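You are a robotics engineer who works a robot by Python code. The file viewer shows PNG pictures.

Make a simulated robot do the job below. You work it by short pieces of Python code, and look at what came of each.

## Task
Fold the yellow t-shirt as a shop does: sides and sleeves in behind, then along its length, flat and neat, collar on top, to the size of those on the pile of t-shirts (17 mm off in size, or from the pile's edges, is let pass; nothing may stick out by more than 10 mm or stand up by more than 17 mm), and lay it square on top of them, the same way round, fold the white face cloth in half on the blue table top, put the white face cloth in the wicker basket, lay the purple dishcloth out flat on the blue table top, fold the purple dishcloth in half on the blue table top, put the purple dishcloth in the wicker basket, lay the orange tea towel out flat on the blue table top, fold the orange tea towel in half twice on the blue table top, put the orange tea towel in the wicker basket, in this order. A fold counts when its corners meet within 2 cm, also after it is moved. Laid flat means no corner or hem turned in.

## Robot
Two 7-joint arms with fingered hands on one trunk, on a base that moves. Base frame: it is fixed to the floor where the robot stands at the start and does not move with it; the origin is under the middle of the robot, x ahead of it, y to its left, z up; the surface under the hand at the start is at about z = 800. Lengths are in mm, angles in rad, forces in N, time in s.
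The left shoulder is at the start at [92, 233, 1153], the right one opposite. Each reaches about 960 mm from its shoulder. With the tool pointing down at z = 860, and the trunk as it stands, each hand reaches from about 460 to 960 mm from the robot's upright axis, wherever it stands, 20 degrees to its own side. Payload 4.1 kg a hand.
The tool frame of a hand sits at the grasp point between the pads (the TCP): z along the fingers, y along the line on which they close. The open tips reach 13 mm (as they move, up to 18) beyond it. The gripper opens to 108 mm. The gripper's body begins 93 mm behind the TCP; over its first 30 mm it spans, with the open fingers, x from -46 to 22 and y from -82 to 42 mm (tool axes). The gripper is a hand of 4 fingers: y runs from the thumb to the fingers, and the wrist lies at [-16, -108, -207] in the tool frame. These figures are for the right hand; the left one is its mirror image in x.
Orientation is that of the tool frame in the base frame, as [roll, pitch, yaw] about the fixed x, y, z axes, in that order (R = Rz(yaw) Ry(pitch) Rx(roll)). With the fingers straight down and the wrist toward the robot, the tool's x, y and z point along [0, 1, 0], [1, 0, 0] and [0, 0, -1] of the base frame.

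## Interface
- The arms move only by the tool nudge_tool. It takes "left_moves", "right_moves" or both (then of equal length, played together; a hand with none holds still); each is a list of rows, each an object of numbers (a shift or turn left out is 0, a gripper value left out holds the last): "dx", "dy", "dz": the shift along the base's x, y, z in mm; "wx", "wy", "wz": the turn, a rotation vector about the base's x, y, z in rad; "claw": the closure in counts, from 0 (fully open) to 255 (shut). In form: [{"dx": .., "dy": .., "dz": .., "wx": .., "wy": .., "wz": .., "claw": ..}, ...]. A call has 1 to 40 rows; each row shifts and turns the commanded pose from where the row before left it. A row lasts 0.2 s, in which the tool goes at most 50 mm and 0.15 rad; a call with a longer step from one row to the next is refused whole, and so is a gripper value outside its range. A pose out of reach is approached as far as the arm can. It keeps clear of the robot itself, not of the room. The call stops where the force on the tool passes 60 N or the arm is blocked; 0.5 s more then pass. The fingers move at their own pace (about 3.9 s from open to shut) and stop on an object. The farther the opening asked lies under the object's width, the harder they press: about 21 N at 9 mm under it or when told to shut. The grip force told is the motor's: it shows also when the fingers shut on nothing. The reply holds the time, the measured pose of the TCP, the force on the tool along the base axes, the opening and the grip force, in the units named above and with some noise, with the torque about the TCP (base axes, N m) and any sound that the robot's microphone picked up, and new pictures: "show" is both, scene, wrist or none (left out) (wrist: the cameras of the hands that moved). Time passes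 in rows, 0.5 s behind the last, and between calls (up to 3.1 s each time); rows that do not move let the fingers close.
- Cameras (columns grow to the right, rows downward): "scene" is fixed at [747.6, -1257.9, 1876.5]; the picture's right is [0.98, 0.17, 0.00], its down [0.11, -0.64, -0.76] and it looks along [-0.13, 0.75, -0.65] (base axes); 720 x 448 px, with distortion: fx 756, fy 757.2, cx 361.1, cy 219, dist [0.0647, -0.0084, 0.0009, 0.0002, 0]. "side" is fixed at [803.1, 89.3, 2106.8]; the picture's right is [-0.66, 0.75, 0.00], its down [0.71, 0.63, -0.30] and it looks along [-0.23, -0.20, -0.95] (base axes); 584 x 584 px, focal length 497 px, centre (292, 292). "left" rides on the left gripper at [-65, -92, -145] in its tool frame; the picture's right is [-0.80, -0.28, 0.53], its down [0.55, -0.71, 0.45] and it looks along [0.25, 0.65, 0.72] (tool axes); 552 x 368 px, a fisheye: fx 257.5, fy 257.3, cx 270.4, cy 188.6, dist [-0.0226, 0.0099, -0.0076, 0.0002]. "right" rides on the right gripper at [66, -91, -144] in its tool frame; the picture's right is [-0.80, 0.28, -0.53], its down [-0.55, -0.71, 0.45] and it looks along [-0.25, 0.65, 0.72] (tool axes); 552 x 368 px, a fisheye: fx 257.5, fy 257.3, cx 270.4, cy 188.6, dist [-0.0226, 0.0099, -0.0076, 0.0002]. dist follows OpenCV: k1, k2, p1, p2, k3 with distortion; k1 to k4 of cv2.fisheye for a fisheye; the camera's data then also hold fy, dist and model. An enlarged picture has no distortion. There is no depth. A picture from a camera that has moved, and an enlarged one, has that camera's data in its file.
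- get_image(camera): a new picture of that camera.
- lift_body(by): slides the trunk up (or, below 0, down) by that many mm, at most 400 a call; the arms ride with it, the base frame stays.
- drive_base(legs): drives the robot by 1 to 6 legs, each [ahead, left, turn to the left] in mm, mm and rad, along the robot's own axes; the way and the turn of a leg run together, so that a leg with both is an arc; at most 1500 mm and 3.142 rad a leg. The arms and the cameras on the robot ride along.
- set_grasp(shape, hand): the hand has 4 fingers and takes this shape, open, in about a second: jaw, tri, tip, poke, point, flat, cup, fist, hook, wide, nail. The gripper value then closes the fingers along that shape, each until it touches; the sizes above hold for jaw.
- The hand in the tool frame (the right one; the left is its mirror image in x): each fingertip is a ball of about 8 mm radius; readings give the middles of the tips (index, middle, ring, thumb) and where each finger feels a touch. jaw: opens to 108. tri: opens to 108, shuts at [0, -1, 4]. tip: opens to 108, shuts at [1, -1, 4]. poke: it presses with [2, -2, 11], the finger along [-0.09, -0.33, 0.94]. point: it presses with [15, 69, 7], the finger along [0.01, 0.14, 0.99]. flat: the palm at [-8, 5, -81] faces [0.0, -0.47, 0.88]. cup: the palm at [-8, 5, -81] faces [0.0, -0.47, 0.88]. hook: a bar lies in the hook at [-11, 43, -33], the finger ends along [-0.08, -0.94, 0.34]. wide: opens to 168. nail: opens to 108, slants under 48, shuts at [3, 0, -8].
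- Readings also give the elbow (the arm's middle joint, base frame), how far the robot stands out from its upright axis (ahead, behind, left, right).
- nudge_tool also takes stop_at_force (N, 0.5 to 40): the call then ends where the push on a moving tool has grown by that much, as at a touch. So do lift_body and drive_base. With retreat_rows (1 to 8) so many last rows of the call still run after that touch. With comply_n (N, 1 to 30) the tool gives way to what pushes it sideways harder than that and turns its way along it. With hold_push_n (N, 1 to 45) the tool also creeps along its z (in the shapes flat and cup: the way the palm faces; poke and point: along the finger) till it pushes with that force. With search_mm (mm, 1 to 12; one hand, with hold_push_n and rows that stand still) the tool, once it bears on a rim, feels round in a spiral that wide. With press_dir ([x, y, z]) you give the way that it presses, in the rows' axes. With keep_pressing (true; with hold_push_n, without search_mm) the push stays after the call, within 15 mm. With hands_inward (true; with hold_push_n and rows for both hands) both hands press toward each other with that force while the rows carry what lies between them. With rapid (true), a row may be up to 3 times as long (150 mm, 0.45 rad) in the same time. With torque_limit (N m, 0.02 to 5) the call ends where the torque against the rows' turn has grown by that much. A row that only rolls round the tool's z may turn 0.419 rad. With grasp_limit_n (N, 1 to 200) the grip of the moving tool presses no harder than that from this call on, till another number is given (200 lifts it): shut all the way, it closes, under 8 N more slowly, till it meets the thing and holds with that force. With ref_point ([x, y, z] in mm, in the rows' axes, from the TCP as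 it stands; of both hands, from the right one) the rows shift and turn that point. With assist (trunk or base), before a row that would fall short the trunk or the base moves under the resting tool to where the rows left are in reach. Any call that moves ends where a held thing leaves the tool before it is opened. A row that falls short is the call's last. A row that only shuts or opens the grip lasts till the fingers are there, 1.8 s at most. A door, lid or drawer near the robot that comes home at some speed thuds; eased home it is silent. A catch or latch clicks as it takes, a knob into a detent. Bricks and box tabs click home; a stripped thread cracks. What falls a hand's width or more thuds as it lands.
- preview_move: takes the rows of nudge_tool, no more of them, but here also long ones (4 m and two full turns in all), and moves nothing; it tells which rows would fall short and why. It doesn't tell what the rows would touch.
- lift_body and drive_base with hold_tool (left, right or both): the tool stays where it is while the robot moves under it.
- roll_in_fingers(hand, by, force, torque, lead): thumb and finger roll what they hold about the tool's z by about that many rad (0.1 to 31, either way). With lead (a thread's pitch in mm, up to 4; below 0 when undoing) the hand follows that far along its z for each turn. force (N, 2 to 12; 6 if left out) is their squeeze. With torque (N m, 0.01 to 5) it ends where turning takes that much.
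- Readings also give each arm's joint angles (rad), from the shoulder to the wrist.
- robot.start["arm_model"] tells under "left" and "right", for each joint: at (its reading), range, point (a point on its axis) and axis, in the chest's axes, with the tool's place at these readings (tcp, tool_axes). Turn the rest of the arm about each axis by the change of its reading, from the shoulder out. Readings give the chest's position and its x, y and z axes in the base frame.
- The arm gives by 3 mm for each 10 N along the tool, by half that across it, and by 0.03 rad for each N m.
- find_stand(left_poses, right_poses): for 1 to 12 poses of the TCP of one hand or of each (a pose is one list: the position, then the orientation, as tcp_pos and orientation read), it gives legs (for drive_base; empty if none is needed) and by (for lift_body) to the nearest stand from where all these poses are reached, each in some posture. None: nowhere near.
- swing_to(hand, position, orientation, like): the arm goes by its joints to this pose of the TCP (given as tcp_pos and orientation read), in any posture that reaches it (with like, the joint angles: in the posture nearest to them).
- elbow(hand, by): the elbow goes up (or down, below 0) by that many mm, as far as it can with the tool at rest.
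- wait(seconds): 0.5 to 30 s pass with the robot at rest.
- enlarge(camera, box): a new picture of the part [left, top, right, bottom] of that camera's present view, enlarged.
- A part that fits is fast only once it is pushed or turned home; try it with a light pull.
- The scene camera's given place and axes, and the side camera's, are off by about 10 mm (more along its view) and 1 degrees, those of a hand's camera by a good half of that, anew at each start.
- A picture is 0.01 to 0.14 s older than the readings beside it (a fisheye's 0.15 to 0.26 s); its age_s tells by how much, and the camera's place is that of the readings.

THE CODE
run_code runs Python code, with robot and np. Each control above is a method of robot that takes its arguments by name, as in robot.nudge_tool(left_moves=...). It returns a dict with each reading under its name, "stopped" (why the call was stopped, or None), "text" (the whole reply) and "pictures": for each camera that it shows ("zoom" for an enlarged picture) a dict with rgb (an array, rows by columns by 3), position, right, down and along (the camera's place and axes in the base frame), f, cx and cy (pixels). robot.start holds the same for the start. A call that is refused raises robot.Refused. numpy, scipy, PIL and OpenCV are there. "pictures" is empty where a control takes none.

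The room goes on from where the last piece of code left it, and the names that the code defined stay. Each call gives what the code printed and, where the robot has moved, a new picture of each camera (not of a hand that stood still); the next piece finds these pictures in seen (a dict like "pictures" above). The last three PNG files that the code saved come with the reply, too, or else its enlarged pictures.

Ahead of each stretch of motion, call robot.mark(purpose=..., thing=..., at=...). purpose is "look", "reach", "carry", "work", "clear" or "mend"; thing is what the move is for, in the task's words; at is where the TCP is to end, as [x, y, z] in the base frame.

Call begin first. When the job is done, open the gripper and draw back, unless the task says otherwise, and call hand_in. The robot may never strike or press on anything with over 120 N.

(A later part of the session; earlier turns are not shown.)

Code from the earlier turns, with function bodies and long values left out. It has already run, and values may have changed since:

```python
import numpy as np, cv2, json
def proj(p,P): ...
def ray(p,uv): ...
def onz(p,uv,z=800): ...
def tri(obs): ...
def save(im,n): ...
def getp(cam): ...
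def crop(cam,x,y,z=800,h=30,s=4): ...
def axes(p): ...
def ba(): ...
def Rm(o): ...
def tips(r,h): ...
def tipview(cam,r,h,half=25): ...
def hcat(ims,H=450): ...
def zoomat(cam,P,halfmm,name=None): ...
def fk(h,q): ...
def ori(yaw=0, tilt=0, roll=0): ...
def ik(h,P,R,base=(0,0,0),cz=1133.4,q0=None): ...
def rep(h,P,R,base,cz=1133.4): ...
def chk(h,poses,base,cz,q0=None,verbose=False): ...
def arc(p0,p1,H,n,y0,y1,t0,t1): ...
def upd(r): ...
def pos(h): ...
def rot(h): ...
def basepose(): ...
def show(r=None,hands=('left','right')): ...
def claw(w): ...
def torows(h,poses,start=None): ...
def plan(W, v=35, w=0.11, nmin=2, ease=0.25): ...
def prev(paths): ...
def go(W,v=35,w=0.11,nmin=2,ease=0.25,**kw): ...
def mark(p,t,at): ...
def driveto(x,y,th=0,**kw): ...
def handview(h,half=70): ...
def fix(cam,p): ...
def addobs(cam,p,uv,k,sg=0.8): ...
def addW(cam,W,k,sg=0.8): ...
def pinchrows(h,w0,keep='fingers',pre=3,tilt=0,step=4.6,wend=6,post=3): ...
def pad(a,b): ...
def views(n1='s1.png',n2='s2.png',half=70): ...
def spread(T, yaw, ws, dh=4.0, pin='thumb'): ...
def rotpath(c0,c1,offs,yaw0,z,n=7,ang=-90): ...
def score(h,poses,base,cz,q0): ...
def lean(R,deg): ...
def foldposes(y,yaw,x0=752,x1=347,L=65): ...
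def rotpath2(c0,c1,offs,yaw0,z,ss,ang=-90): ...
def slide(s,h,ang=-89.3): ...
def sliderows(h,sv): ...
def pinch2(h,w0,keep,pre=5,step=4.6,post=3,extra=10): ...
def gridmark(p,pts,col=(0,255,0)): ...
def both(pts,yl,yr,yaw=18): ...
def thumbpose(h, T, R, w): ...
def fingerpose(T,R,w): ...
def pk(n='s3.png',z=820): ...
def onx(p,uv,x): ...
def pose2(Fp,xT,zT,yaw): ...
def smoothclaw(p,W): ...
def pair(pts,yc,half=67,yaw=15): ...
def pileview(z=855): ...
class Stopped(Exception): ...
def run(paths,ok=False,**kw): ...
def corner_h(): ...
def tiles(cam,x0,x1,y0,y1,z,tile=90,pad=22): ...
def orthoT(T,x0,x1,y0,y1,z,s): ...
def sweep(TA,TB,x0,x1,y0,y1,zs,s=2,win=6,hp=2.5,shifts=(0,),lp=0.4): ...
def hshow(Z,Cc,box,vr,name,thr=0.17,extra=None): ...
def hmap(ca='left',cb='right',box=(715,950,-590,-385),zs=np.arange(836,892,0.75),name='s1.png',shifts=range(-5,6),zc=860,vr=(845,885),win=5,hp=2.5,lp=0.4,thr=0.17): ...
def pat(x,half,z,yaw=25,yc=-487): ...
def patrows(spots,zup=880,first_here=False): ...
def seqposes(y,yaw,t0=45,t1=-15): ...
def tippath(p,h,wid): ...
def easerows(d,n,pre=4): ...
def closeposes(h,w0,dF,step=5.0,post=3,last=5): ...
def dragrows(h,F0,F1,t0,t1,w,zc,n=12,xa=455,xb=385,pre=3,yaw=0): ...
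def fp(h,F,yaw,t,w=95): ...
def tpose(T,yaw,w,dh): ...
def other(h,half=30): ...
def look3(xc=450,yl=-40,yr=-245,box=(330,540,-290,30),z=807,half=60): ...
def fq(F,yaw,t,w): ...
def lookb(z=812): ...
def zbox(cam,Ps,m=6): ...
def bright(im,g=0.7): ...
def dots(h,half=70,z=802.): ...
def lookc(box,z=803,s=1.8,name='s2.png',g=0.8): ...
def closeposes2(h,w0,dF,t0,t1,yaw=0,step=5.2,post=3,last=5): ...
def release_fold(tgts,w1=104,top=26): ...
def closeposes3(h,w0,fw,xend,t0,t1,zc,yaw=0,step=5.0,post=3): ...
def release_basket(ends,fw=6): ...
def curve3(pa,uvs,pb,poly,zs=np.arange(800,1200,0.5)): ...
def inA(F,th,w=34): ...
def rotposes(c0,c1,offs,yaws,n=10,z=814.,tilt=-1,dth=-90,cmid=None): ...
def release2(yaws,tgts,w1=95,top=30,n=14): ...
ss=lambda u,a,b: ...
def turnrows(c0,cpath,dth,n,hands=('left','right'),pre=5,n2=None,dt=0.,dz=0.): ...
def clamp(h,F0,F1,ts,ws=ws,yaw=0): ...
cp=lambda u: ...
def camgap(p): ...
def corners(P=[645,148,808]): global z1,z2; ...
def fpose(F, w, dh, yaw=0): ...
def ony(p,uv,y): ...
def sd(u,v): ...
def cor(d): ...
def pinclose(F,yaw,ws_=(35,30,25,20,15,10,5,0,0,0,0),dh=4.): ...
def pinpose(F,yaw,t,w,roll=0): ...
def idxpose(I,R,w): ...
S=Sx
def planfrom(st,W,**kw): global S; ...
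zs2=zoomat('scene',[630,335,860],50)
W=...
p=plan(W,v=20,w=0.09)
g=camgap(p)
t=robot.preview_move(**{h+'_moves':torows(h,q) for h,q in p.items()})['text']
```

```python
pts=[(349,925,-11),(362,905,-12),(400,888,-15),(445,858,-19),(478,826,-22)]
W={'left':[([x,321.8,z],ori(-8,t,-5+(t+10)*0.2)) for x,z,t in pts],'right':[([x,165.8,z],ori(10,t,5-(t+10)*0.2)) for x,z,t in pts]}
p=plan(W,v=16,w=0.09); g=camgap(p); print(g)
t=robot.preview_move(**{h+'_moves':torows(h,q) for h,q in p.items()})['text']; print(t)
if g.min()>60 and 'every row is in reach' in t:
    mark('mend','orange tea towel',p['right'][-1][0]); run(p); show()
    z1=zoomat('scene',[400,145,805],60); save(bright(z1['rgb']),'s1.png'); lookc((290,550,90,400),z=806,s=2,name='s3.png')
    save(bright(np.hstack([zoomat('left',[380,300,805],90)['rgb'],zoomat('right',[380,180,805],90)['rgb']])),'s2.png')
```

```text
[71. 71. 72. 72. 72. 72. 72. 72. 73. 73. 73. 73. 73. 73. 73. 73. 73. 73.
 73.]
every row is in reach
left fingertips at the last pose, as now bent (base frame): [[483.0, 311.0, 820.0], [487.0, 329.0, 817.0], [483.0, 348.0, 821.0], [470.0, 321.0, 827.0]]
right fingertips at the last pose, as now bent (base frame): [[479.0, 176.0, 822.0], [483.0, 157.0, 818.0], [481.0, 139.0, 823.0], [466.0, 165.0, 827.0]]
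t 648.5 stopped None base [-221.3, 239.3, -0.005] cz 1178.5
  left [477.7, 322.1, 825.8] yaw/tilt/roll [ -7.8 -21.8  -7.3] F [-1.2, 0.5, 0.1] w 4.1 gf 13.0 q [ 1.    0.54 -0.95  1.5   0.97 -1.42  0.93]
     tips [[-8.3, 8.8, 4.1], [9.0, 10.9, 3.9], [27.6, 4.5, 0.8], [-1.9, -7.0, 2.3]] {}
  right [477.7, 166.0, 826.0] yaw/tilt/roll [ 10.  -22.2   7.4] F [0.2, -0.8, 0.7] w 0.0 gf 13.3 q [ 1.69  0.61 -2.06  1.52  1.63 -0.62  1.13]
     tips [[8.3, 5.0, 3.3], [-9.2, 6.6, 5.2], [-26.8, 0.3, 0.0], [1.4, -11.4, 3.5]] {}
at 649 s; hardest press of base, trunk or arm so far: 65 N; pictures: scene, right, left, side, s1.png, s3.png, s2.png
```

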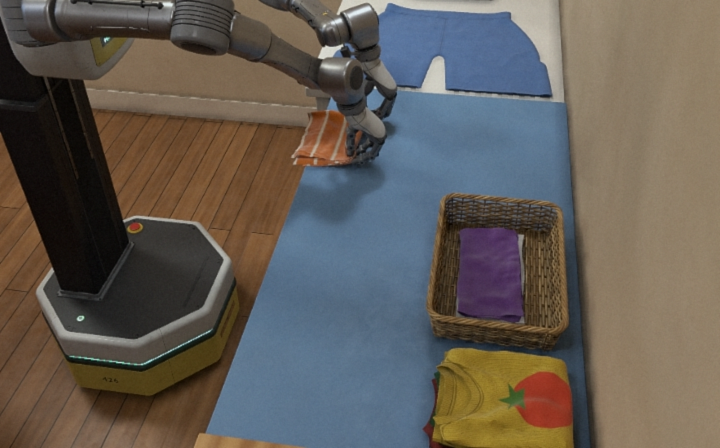

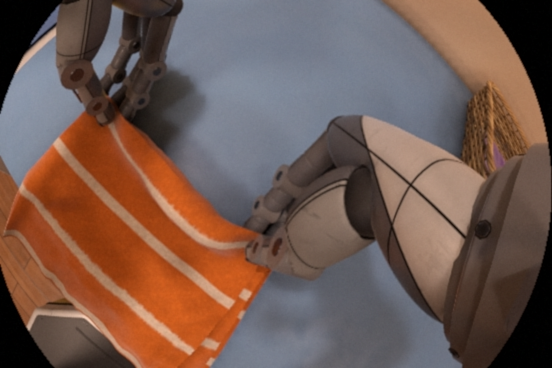

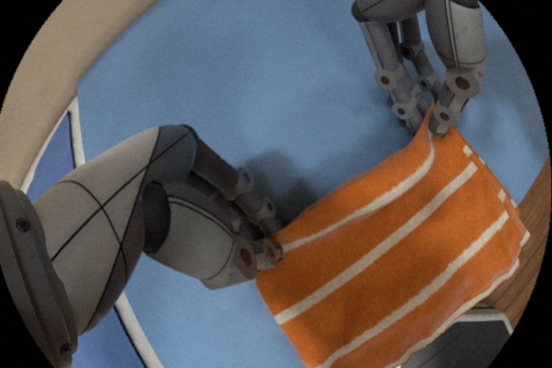

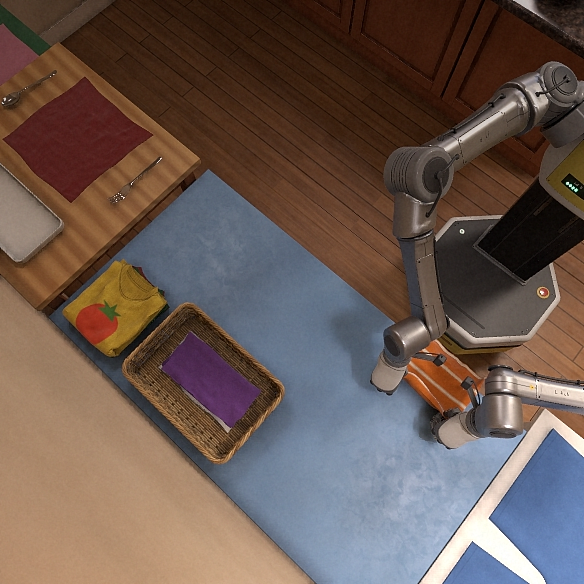

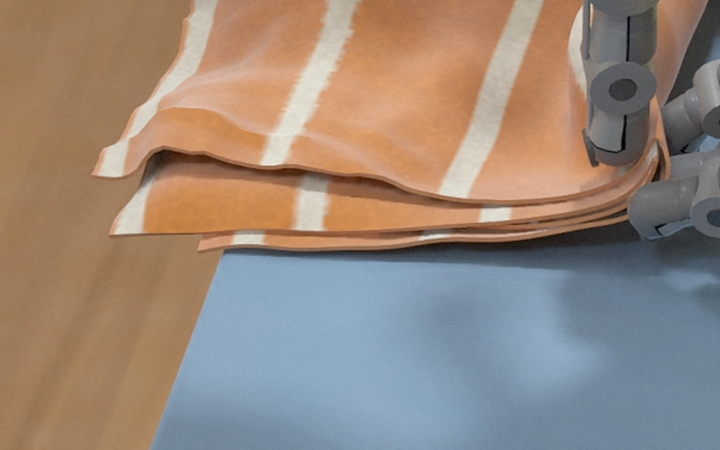

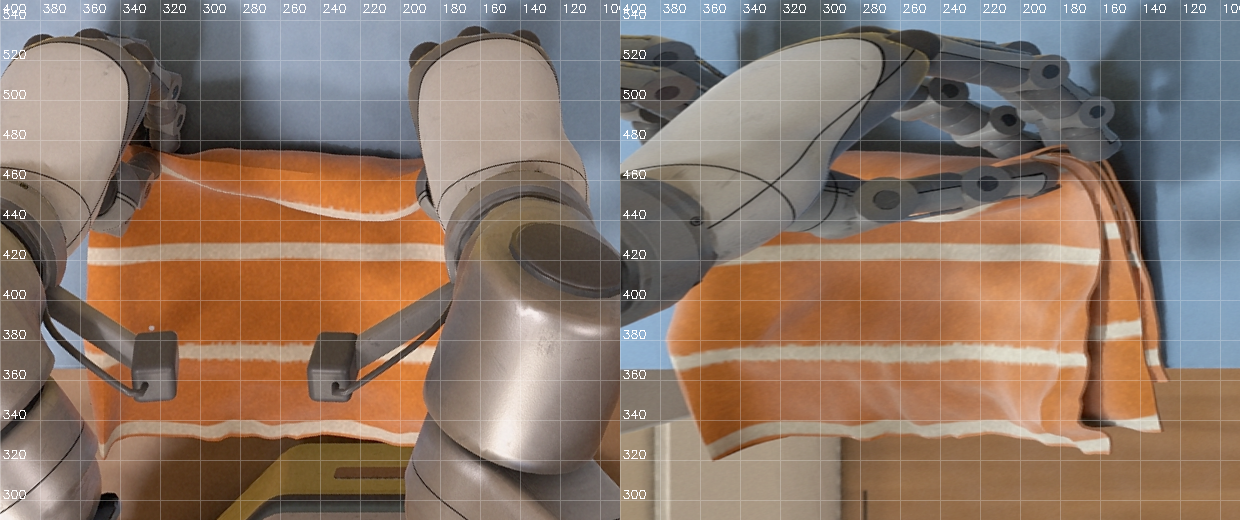

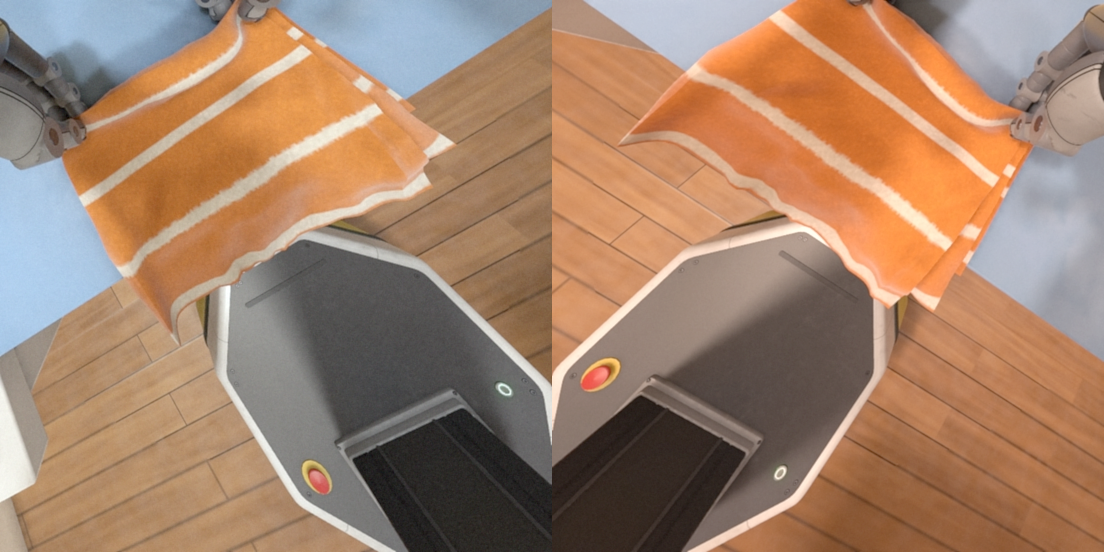

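```python
z1=zoomat('scene',[345,145,803],28); zr=zoomat('right',[345,150,803],40); zl=zoomat('left',[345,150,803],45)
save(bright(z1['rgb']),'s1.png'); save(bright(np.hstack([zl['rgb'],zr['rgb']])),'s2.png')
zl4=zoomat('left',[345,340,803],45); zr4=zoomat('right',[345,340,803],45); save(bright(np.hstack([zl4['rgb'],zr4['rgb']])),'s3.png')
```

```text
at 649 s; hardest press of base, trunk or arm so far: 65 N; pictures: s1.png, s2.png, s3.png
```

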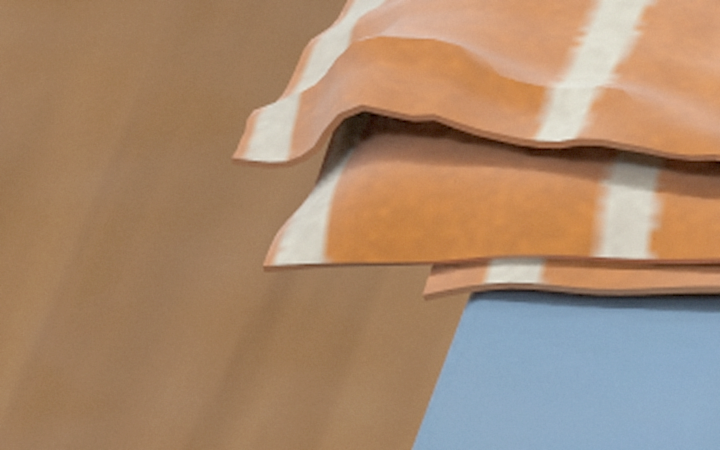

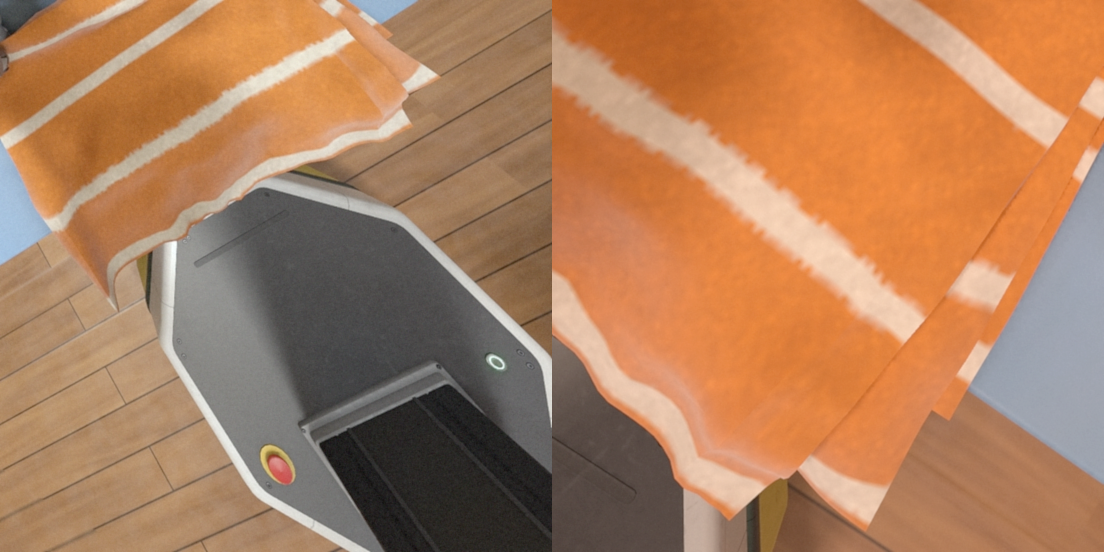

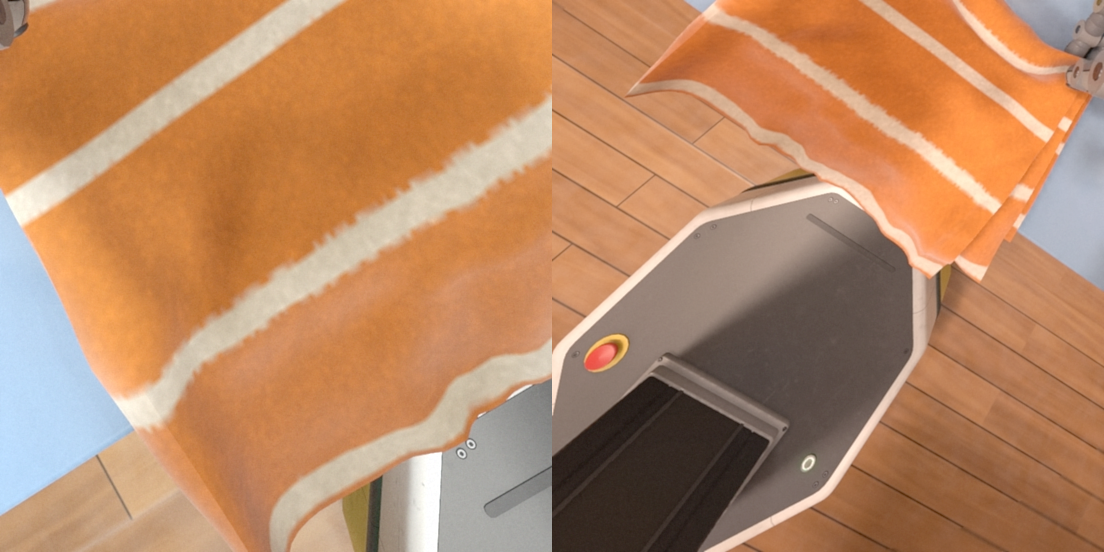

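```python
for n,a,b,c in [('B1',(233,157),(177,520),(412,126)),('T1',(264,268),(314,528),(440,76)),('B2',(425,297),(396,419),(392,34))]:
    X,e=tri([(z1,a),(zr,b),(zl,c)]); print(n,np.round(X,1),np.round(e,1))
print('left end',tri([(zl,(115,311)),(zr4,(75,96))]))
print('B1 wave',tri([(z1,(362,108)),(zr,(240,473)),(zl,(403,100))]))
print('stripe2 B1',tri([(z1,(557,143)),(zr,(365,328))]),'T1',tri([(z1,(622,260)),(zr,(452,292))]))
print('table edge',[np.round(onz(z1,uv,800),1) for uv in [(470,295),(412,448)]])
zs=zoomat('side',[345,320,800],50); save(bright(zs['rgb']),'s1.png')
```

```text
B1 [321.6 163.3 799.8] [0.8 1.  1.8]
T1 [333.3 136.  800.2] [0.9 0.9 1.9]
B2 [358.2 133.5 799.6] [0.7 1.1 1.8]
left end (array([322.55013825, 347.26528988, 809.58301011]), [np.float64(0.1619849901491755), np.float64(0.16198499014912177)])
B1 wave (array([340.91397123, 162.23831238, 812.21725285]), [np.float64(1.1649084748174496), np.float64(2.2770979935616364), np.float64(1.87836121738298)])
stripe2 B1 (array([373.67825746, 155.80720579, 813.9216953 ]), [np.float64(0.02748705378748873), np.float64(0.02748705378745784)]) T1 (array([386.50376028, 140.44269015, 804.86154978]), [np.float64(0.05212701191036487), np.float64(0.05212701191034499)])
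table edge [array([364.2, 134.9, 800. ]), array([364.2,  96.9, 800. ])]
at 649 s; hardest press of base, trunk or arm so far: 65 N; pictures: s1.png
```

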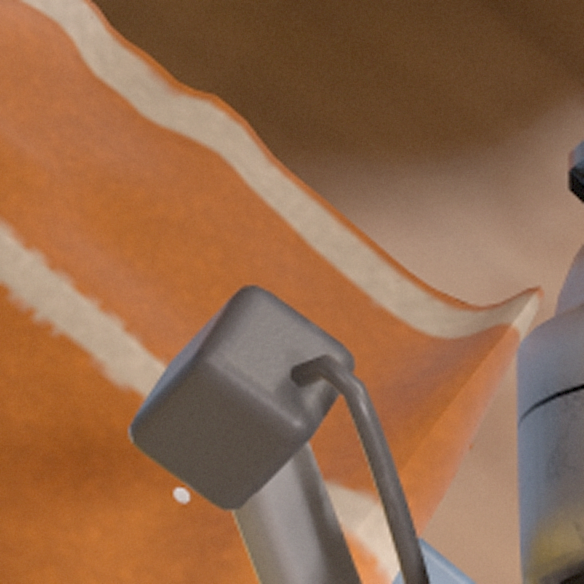

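```python
p={}; ends={'left':fp('left',[362,310,856],-14,38,60),'right':fp('right',[358,174,856],14,38,60)}
st={}
for h,sg,y0 in (('left',-1,-8),('right',1,10)):
    P=pos(h); out=[(P+[3,0,-0.5],rot(h),255),(P+[8,0,-1.5],rot(h),255),(P+[12,0,-2],rot(h),255)]
    T=out[-1][0]+rot(h)@[0,-9,3]
    for w,f,dx,dz in [(7,1,0,0),(13,.9,-1,1.5),(19,.75,-2,3.5),(25,.6,-3,7),(31,.45,-4,14),(37,.3,-6,26),(43,.15,-9,40)]:
        out.append(thumbpose(h,T+[dx,0,dz],ori(y0,-22*f,sg*(2+5.4*f)),w))
    p[h]=out; st[h]=out[-1]
W={h:[(np.array([455,st[h][0][1]*0.7+ends[h][0][1]*0.3,876.]),ori(11*sg,8,sg*2)),(np.array([385,st[h][0][1]*0.25+ends[h][0][1]*0.75,864.]),ori(13*sg,24,0)),ends[h]] for h,sg in (('left',-1),('right',1))}
q=planfrom(st,W,v=24,w=0.11,ease=0.25)
for h in p: p[h]+=[(P,R,claw(min(60,46+4*i))) for i,(P,R,c) in enumerate(q[h])]
print(tippath(p,'right',3)); g=camgap(p); print(g)
t=robot.preview_move(**{h+'_moves':torows(h,q) for h,q in p.items()})['text']; print(t)
```

```text
[[486. 819. 473. 827.]
 [491. 818. 478. 826.]
 [495. 817. 482. 825.]
 [501. 815. 481. 826.]
 [506. 815. 480. 827.]
 [511. 817. 479. 829.]
 [516. 821. 478. 833.]
 [522. 830. 477. 840.]
 [526. 844. 475. 852.]
 [529. 860. 471. 866.]
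 [526. 863. 465. 867.]
 [515. 869. 450. 869.]
 [497. 875. 429. 870.]
 [479. 879. 407. 866.]
 [458. 879. 386. 860.]
 [436. 877. 366. 853.]
 [415. 875. 347. 845.]
 [395. 871. 330. 835.]
 [376. 864. 313. 823.]
 [363. 858. 303. 814.]
 [358. 856. 299. 811.]]
[ 73.  73.  73.  73.  71.  69.  67.  65.  62.  60.  62.  66.  72.  77.
  81.  84.  89.  93.  98. 101. 103.]
every row is in reach
left fingertips at the last pose, as now bent (base frame): [[337.0, 306.0, 838.0], [343.0, 323.0, 840.0], [340.0, 342.0, 839.0], [326.0, 317.0, 830.0]]
right fingertips at the last pose, as now bent (base frame): [[330.0, 176.0, 836.0], [337.0, 159.0, 836.0], [333.0, 140.0, 836.0], [320.0, 166.0, 826.0]]
at 649 s; hardest press of base, trunk or arm so far: 65 N; pictures: scene, side
```

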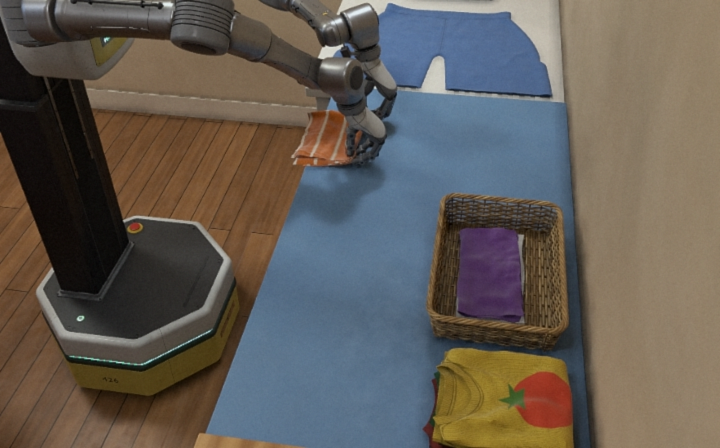

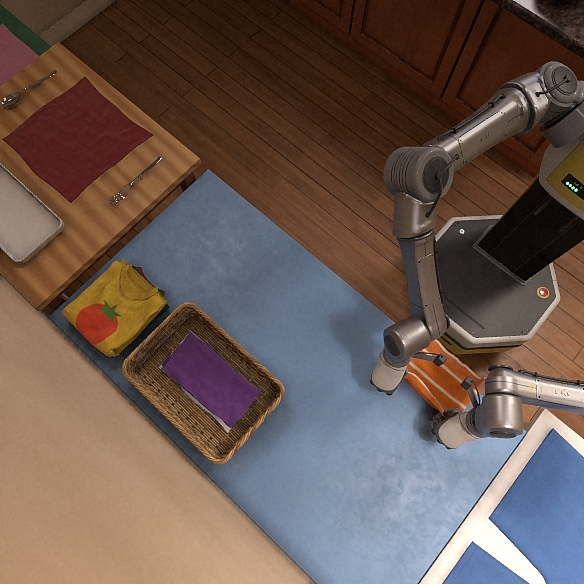

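```python
mark('mend','orange tea towel',p['right'][-1][0]); run(p); show()
z1=zoomat('scene',[355,150,805],30); zr=zoomat('right',[345,165,805],35); zl=zoomat('left',[345,320,805],40)
save(bright(z1['rgb']),'s1.png'); save(bright(np.hstack([zl['rgb'],zr['rgb']])),'s2.png'); lookc((290,550,90,400),z=806,s=2,name='s3.png')
```

```text
t 653.3 stopped None base [-221.3, 239.3, -0.005] cz 1178.2
  left [330.2, 317.3, 836.5] yaw/tilt/roll [-14.2  37.8   0.4] F [1.1, 1.5, 1.2] w 58.5 gf 0.0 q [ 0.37  0.69 -1.15  2.12 -0.66 -1.09  1.41]
     tips [[-8.4, 36.6, 4.2], [10.1, 38.3, 4.2], [28.9, 38.4, -0.2], [3.6, -37.8, 2.9]] {}
  right [325.9, 166.3, 836.4] yaw/tilt/roll [13.8 38.1  0. ] F [0.4, -0.7, -0.8] w 58.1 gf 0.0 q [ 1.2   0.78 -2.12  2.15 -0.55 -1.54  2.22]
     tips [[9.3, 37.6, 4.5], [-8.7, 37.7, 4.0], [-27.6, 38.0, 0.0], [-4.2, -37.8, 2.4]] {}
at 653 s; hardest press of base, trunk or arm so far: 65 N; pictures: scene, right, left, side, s1.png, s2.png, s3.png
```

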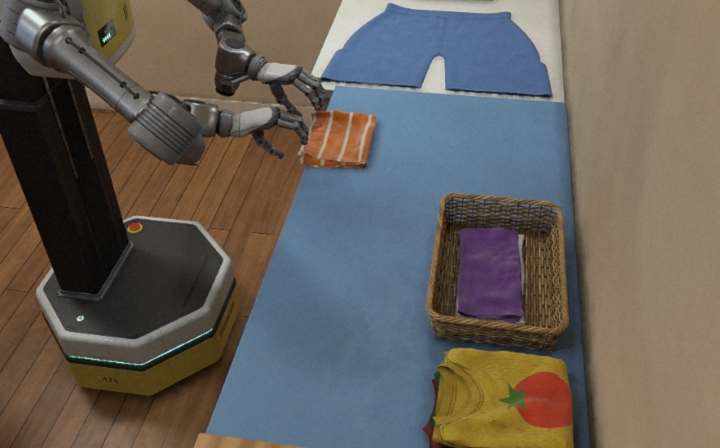

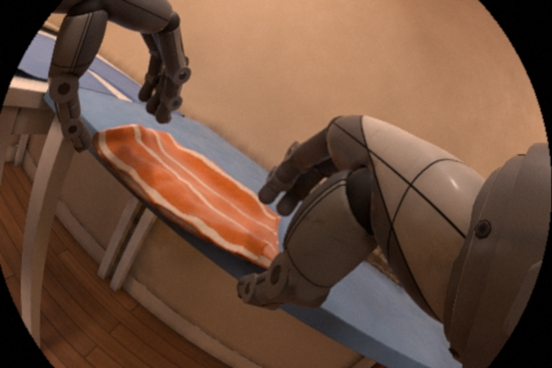

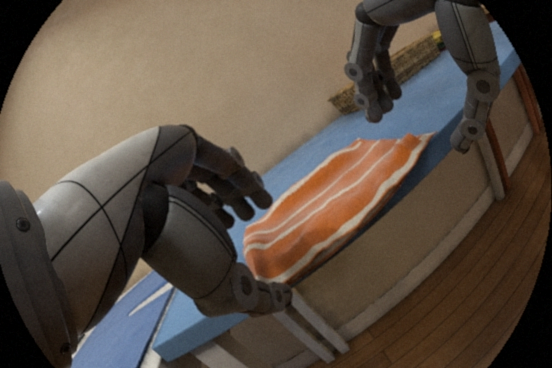

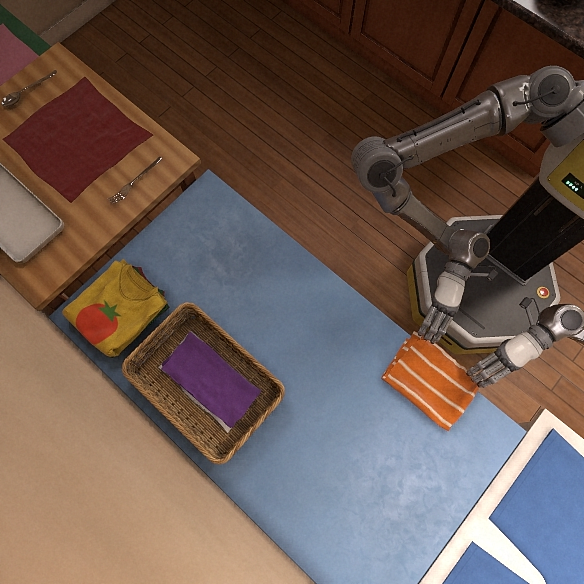

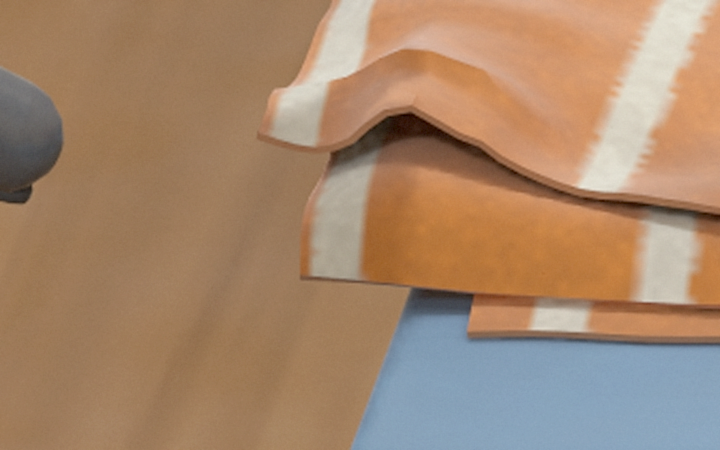

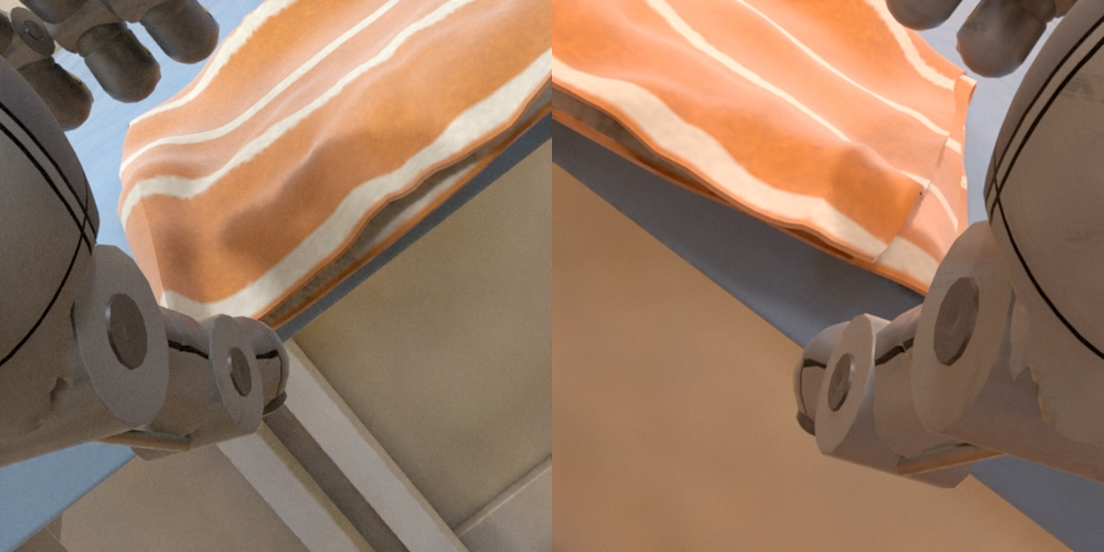

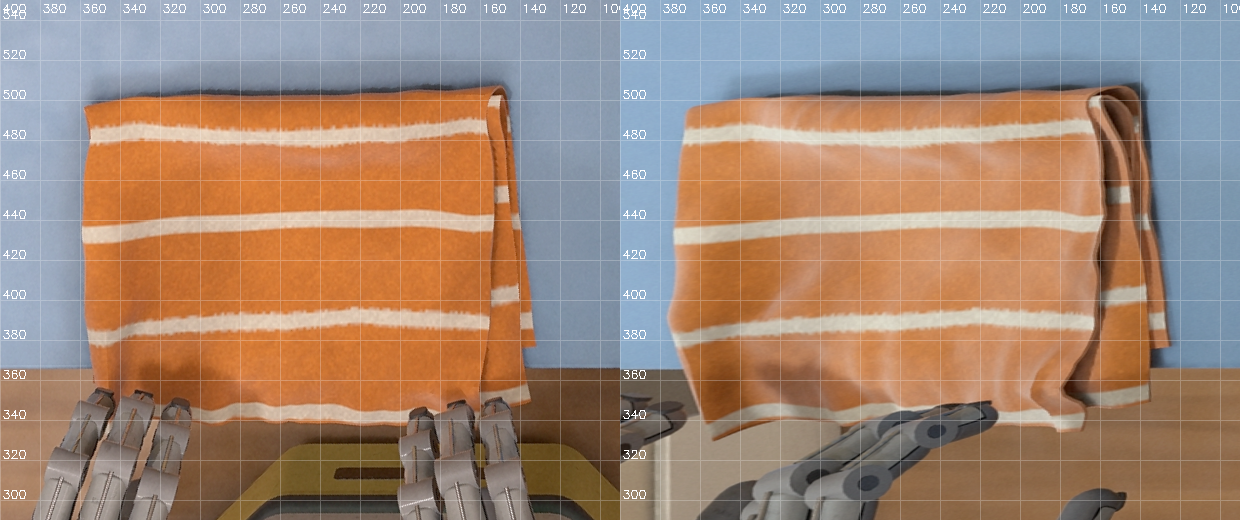

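```python
zl5=zoomat('left',[342,160,805],40); zr5=zoomat('right',[342,165,805],22); zs5=zoomat('side',[350,160,805],45); zr6=zoomat('right',[340,325,805],45); zl6=zoomat('left',[340,315,805],28)
save(bright(np.hstack([zl5['rgb'],zr5['rgb']])),'s1.png'); save(bright(np.hstack([zl6['rgb'],zr6['rgb']])),'s2.png'); save(bright(zs5['rgb']),'s3.png')
```

```text
at 653 s; hardest press of base, trunk or arm so far: 65 N; pictures: s1.png, s2.png, s3.png
```

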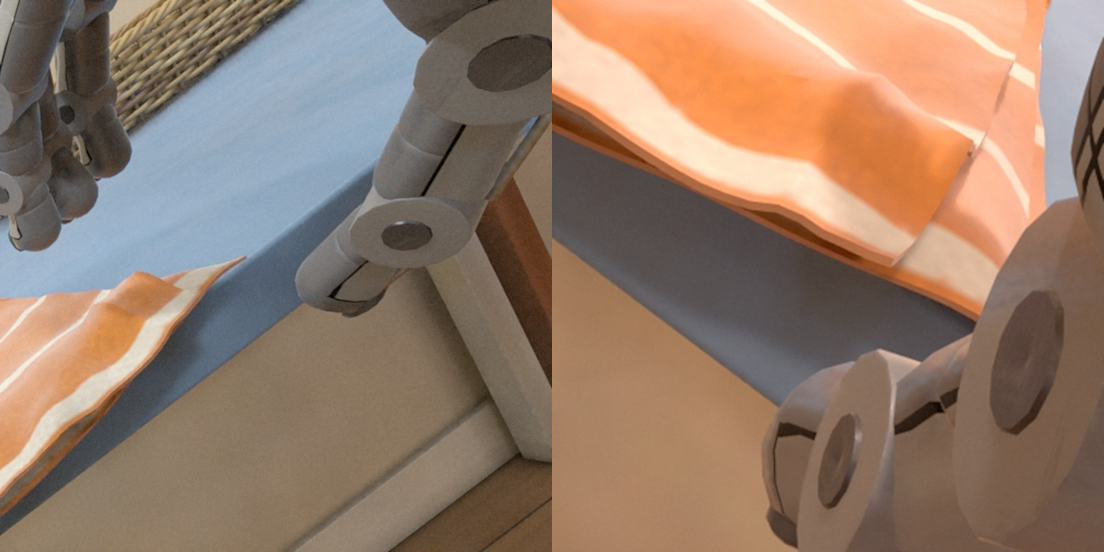

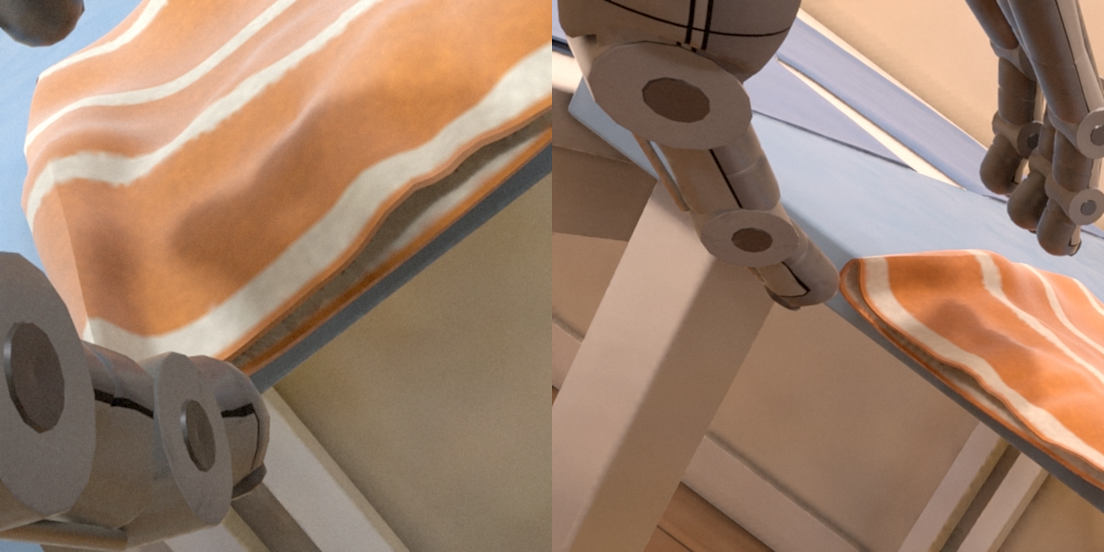

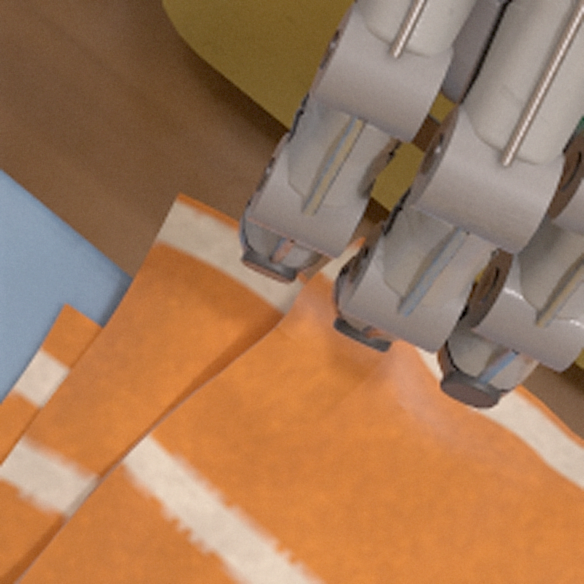

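```python
print('B1',tri([(z1,(258,137)),(zr5,(341,264))]))
print('T1',tri([(z1,(301,277)),(zl5,(246,257)),(zs5,(179,194))]))
print('B2',tri([(z1,(469,336)),(zs5,(64,305))]))
print('hump',tri([(z1,(412,108)),(zr5,(421,146))]))
print('left end',tri([(zr6,(300,259)),(zl6,(80,335))]), tri([(zr6,(300,259)),(zs5,(0,0))])[1])
def cross2(pa,uvs,pb,poly):
    # points of camera a's curve, depth from camera b's polyline
    out=[]; poly=np.array(poly,float)
    for uv in uvs:
        d=ray(pa,uv); o=np.array(pa['position']); ts=np.linspace(50,2500,25000); X=o+ts[:,None]*d; X=X[(X[:,2]>770)&(X[:,2]<850)]; q=proj(pb,X)
        best=np.full(len(q),1e9)
        for a,b in zip(poly[:-1],poly[1:]):
            u=np.clip(((q-a)@(b-a))/((b-a)@(b-a)),0,1); best=np.minimum(best,np.linalg.norm(q-(a+u[:,None]*(b-a)),axis=1))
        i=best.argmin(); out.append(np.r_[X[i],best[i]])
    return np.round(np.array(out),1)
print('T1 hem',cross2(z1,[(305,220),(318,185),(331,155)],zr5,[(470,345),(420,320),(330,275),(200,220),(100,172),(0,128)]))
print('B1 hem',cross2(z1,[(265,115),(275,92),(300,60),(320,25)],zr5,[(341,264),(290,238),(240,210),(190,200),(130,175),(60,130),(0,100)]))
sm=getp('side'); zs6=zoomat('side',[345,290,805],60); save(bright(zs6['rgb']),'s1.png')
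```

```text
B1 (array([337.23508184, 160.23112669, 811.98058084]), [np.float64(0.43175710932185607), np.float64(0.4317571093217006)])
T1 (array([349.82538456, 134.95167415, 806.58620395]), [np.float64(0.3684767200867436), np.float64(0.2925624633378215), np.float64(0.16703166259659183)])
B2 (array([375.3734792 , 132.67124804, 799.7944502 ]), [np.float64(0.01225259817483285), np.float64(0.012252598174772339)])
hump (array([361.87427897, 158.28382049, 821.05788545]), [np.float64(0.6643312590984819), np.float64(0.6643312590986747)])
left end (array([333.75009903, 343.71747315, 813.57162981]), [np.float64(2.846456600302239), np.float64(2.8464566003022727)]) [np.float64(102.01349321765035), np.float64(102.01349321765029)]
T1 hem [[347.3 147.9 807.1   0. ]
 [346.5 159.3 805.3   0.1]
 [345.7 170.5 802.7   0. ]]
B1 hem [[336.5 168.6 810.5   0.1]
 [335.6 178.1 807.9   0.1]
 [336.2 191.1 804.8   0. ]
 [336.4 203.  803.1   0.2]]
at 653 s; hardest press of base, trunk or arm so far: 65 N; pictures: s1.png
```

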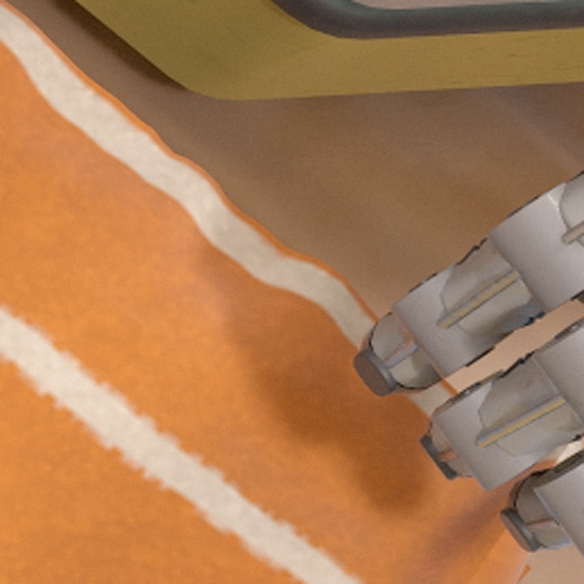

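```python
def thp(h,T,yaw,t,w,roll=0,c=None):
    tx=np.interp(w,[0,24,58],[1,-1.3,-4.0])*(1 if h=='right' else -1); R=ori(yaw,t,roll)
    return (np.array(T,float)-R@[tx,-(w/2+8),2.7],R,claw(w) if c is None else c)
Rt=[([308,164,803],42,54),([320,168,796],47,49),([331,171,795],52,44),([336,172,799],55,39),([337.5,172,806],57,34),([339,172,812],58,30),([344,172,814],58,26),([350,172,814],58,23)]
Lt=[([312,321,799],42,54),([322,318,789],47,49),([334,316,784],52,44),([343,315,784],55,39),([346,314,787],57,34),([347,314,791],58,30),([347,314,794],58,26),([347,314,796],58,23)]
p={'left':[thp('left',T,-14,t,w) for T,t,w in Lt],'right':[thp('right',T,14,t,w) for T,t,w in Rt]}
print(tippath(p,'right',3)); print(tippath(p,'left',3)); g=camgap(p); print(g)
t=robot.preview_move(**{h+'_moves':torows(h,q) for h,q in p.items()})['text']; print(t)
if g.min()>60 and 'every row is in reach' in t:
    mark('mend','orange tea towel',p['right'][-1][0]); run(p); show(); print(np.round(tips(S,'left'),1),np.round(tips(S,'right'),1))
    z1=zoomat('scene',[355,155,810],30); zr=zoomat('right',[348,170,815],28); zl=zoomat('left',[348,315,803],30)
    save(bright(z1['rgb']),'s1.png'); save(bright(np.hstack([zl['rgb'],zr['rgb']])),'s2.png'); save(bright(np.hstack([zoomat('left',[348,170,812],35)['rgb'],zoomat('right',[348,315,803],35)['rgb']])),'s3.png')
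```

```text
[[358. 849. 307. 804.]
 [363. 843. 319. 796.]
 [367. 841. 330. 795.]
 [367. 843. 335. 799.]
 [364. 847. 336. 806.]
 [363. 850. 338. 812.]
 [366. 849. 343. 814.]
 [371. 846. 349. 814.]]
[[362. 845. 311. 800.]
 [365. 836. 321. 789.]
 [370. 830. 333. 784.]
 [374. 828. 342. 784.]
 [373. 828. 345. 787.]
 [371. 829. 346. 791.]
 [369. 829. 346. 794.]
 [368. 828. 346. 796.]]
[91. 88. 87. 89. 90. 92. 93. 93.]
every row is in reach
left fingertips at the last pose, as now bent (base frame): [[375.0, 296.0, 843.0], [380.0, 315.0, 844.0], [381.0, 333.0, 846.0], [338.0, 319.0, 780.0]]
right fingertips at the last pose, as now bent (base frame): [[378.0, 189.0, 862.0], [383.0, 172.0, 862.0], [384.0, 154.0, 864.0], [342.0, 167.0, 798.0]]
t 655.4 stopped None base [-221.3, 239.4, -0.005] cz 1178.6
  left [354.6, 311.1, 814.0] yaw/tilt/roll [-14.1  58.1  -0. ] F [1.6, 2.2, 0.5] w 24.8 gf 0.1 q [ 0.29  0.63 -1.09  1.77 -1.34 -0.89  1.94]
     tips [[-9.0, 18.9, 4.2], [10.1, 20.3, 3.7], [26.5, 18.3, 0.8], [1.7, -19.5, 2.6]] {}
  right [358.4, 174.6, 831.6] yaw/tilt/roll [14.4 58.  -0.2] F [0.5, -0.1, -0.8] w 25.2 gf 0.0 q [ 1.06  0.69 -2.07  1.86 -0.88 -1.62  2.31]
     tips [[7.5, 17.6, 4.3], [-10.4, 19.8, 4.3], [-27.0, 17.3, 0.1], [0.8, -17.9, 1.9]] {}
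[[365.6 299.1 827.8]
 [370.5 317.5 829.3]
 [371.1 334.3 829.1]
 [347.2 314.7 796.1]] [[369.1 185.1 844.2]
 [374.6 168.  846.1]
 [374.  150.7 846.3]
 [350.6 173.4 815.4]]
at 656 s; hardest press of base, trunk or arm so far: 65 N; pictures: scene, right, left, side, s1.png, s2.png, s3.png
```

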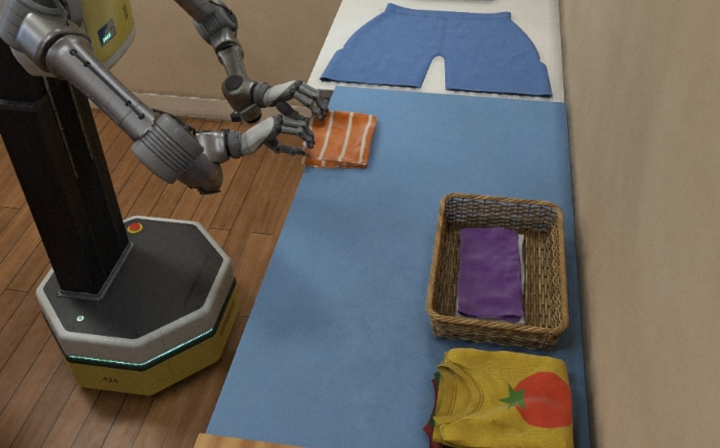

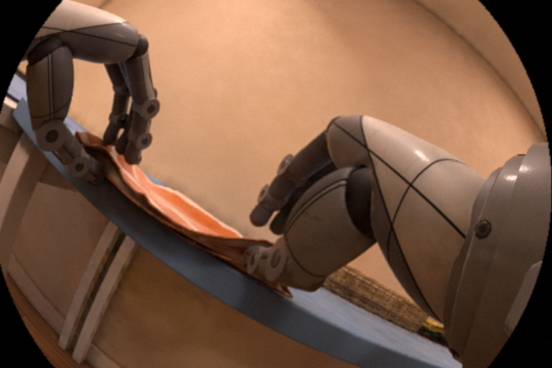

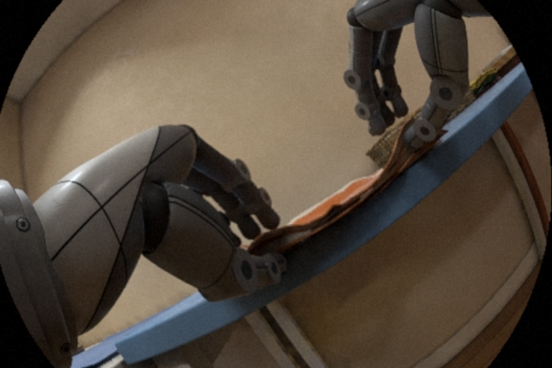

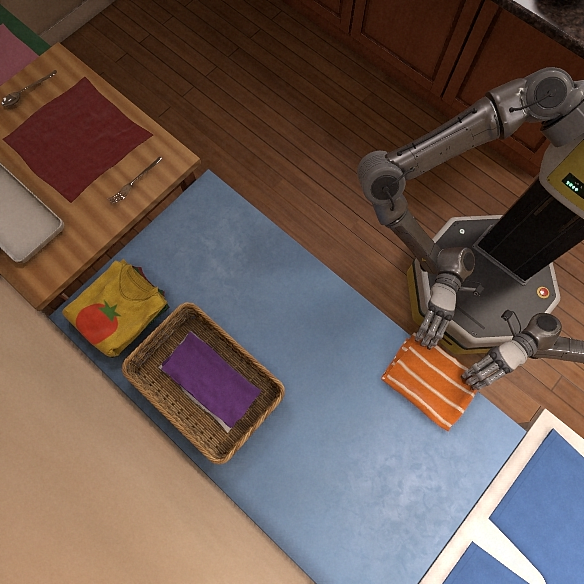

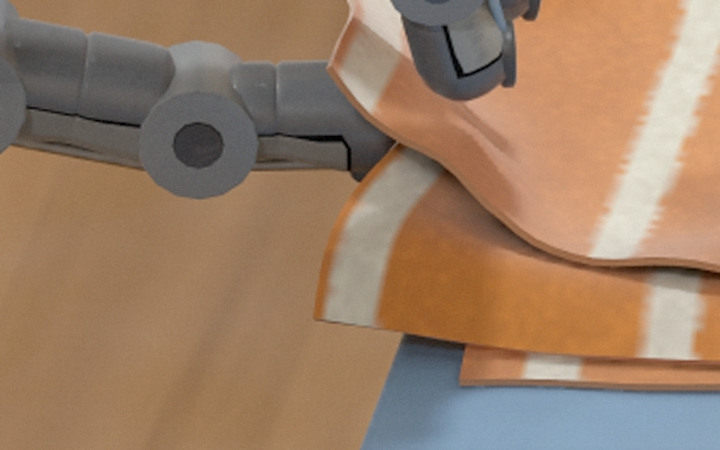

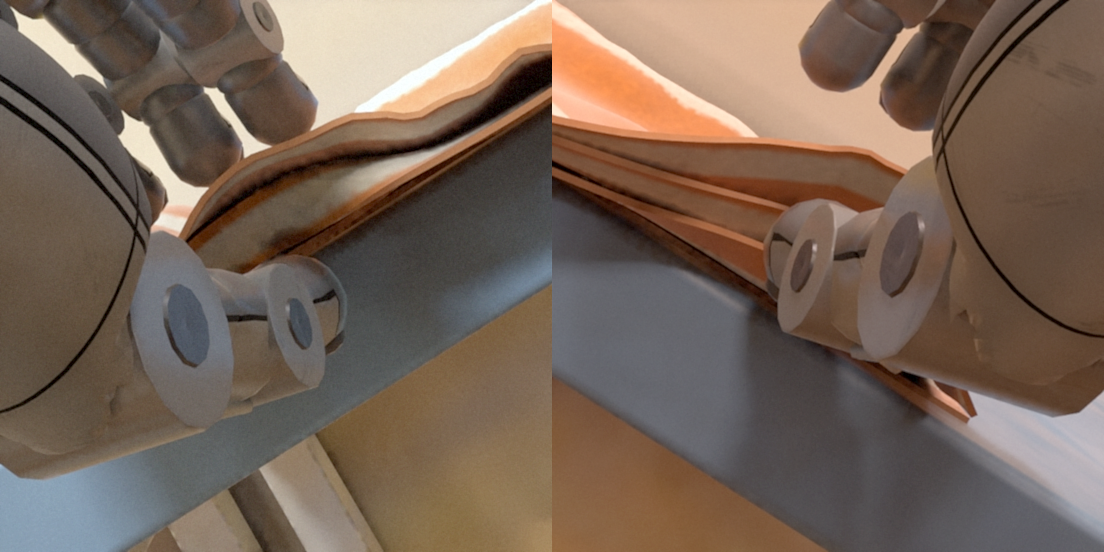

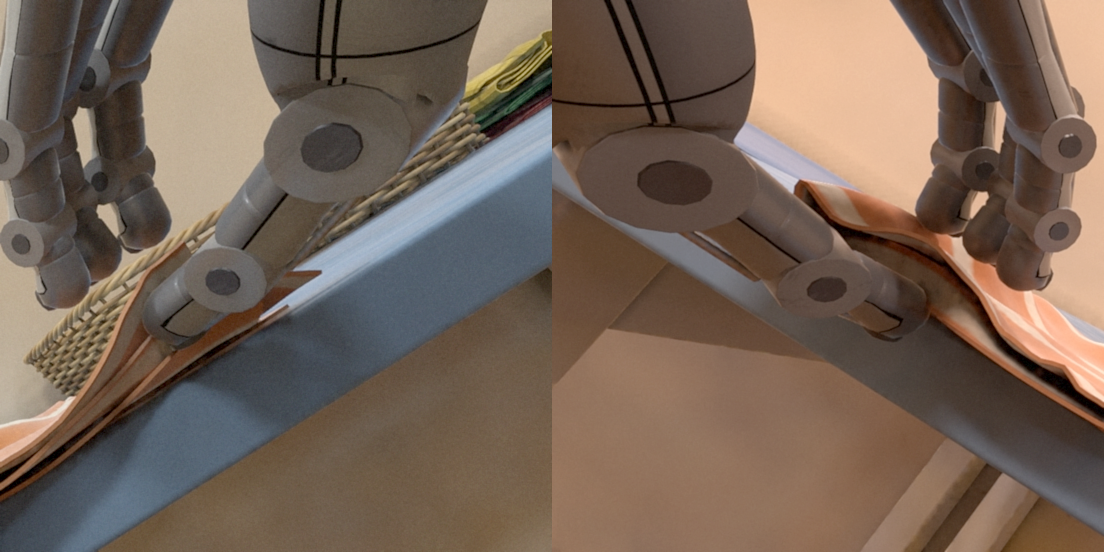

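```python
Rt=[([349,173,817],58,24),([347,173,820],57,24),([346,173,823],56,24),([346,173,824],55,24)]
Lt=[([347.5,314,796.5],58,19),([348,314,797],58,14),([348,314,797],58,9),([348,314,797],58,5)]
L=[thp('left',T,-14,t,w) for T,t,w in Lt]; L+=[(L[-1][0],L[-1][1],255)]*5
Rr=[thp('right',T,14,t,w) for T,t,w in Rt]; Rr+=[Rr[-1]]*5
run({'left':L,'right':Rr},grasp_limit_n=2); show(); print(np.round(tips(S,'left'),1),np.round(tips(S,'right'),1))
z1=zoomat('scene',[355,155,812],30); zr=zoomat('right',[348,170,818],28); zl=zoomat('left',[348,315,803],30)
save(bright(z1['rgb']),'s1.png'); save(bright(np.hstack([zl['rgb'],zr['rgb']])),'s2.png'); save(bright(np.hstack([zoomat('left',[348,170,815],28)['rgb'],zoomat('right',[348,320,803],30)['rgb']])),'s3.png')
```

```text
t 658.2 stopped None base [-221.3, 239.4, -0.005] cz 1178.6
  left [351.3, 313.9, 807.7] yaw/tilt/roll [-14.1  58.1  -0. ] F [0.9, 1.7, 1.3] w 13.3 gf 2.5 q [ 0.28  0.63 -1.1   1.76 -1.36 -0.89  1.96]
     tips [[-9.3, 12.2, 4.0], [9.6, 12.7, 4.1], [26.6, 9.1, 1.1], [0.2, -12.9, 2.3]] {}
  right [353.6, 176.5, 841.7] yaw/tilt/roll [13.7 55.3  0.2] F [0.5, 0.1, -0.7] w 24.1 gf 0.0 q [ 1.08  0.71 -2.06  1.93 -0.83 -1.61  2.26]
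     tips [[7.9, 20.4, 4.1], [-10.1, 18.9, 4.2], [-27.8, 19.8, 0.1], [-1.0, -19.5, 2.5]] {}
[[358.6 302.5 815.9]
 [363.5 320.7 816.3]
 [363.3 338.3 814.8]
 [346.6 315.3 795.5]] [[366.3 187.7 856.2]
 [369.8 170.1 854.8]
 [371.3 152.2 857.9]
 [345.1 173.4 824.2]]
at 658 s; hardest press of base, trunk or arm so far: 65 N; pictures: scene, right, left, side, s1.png, s2.png, s3.png
```

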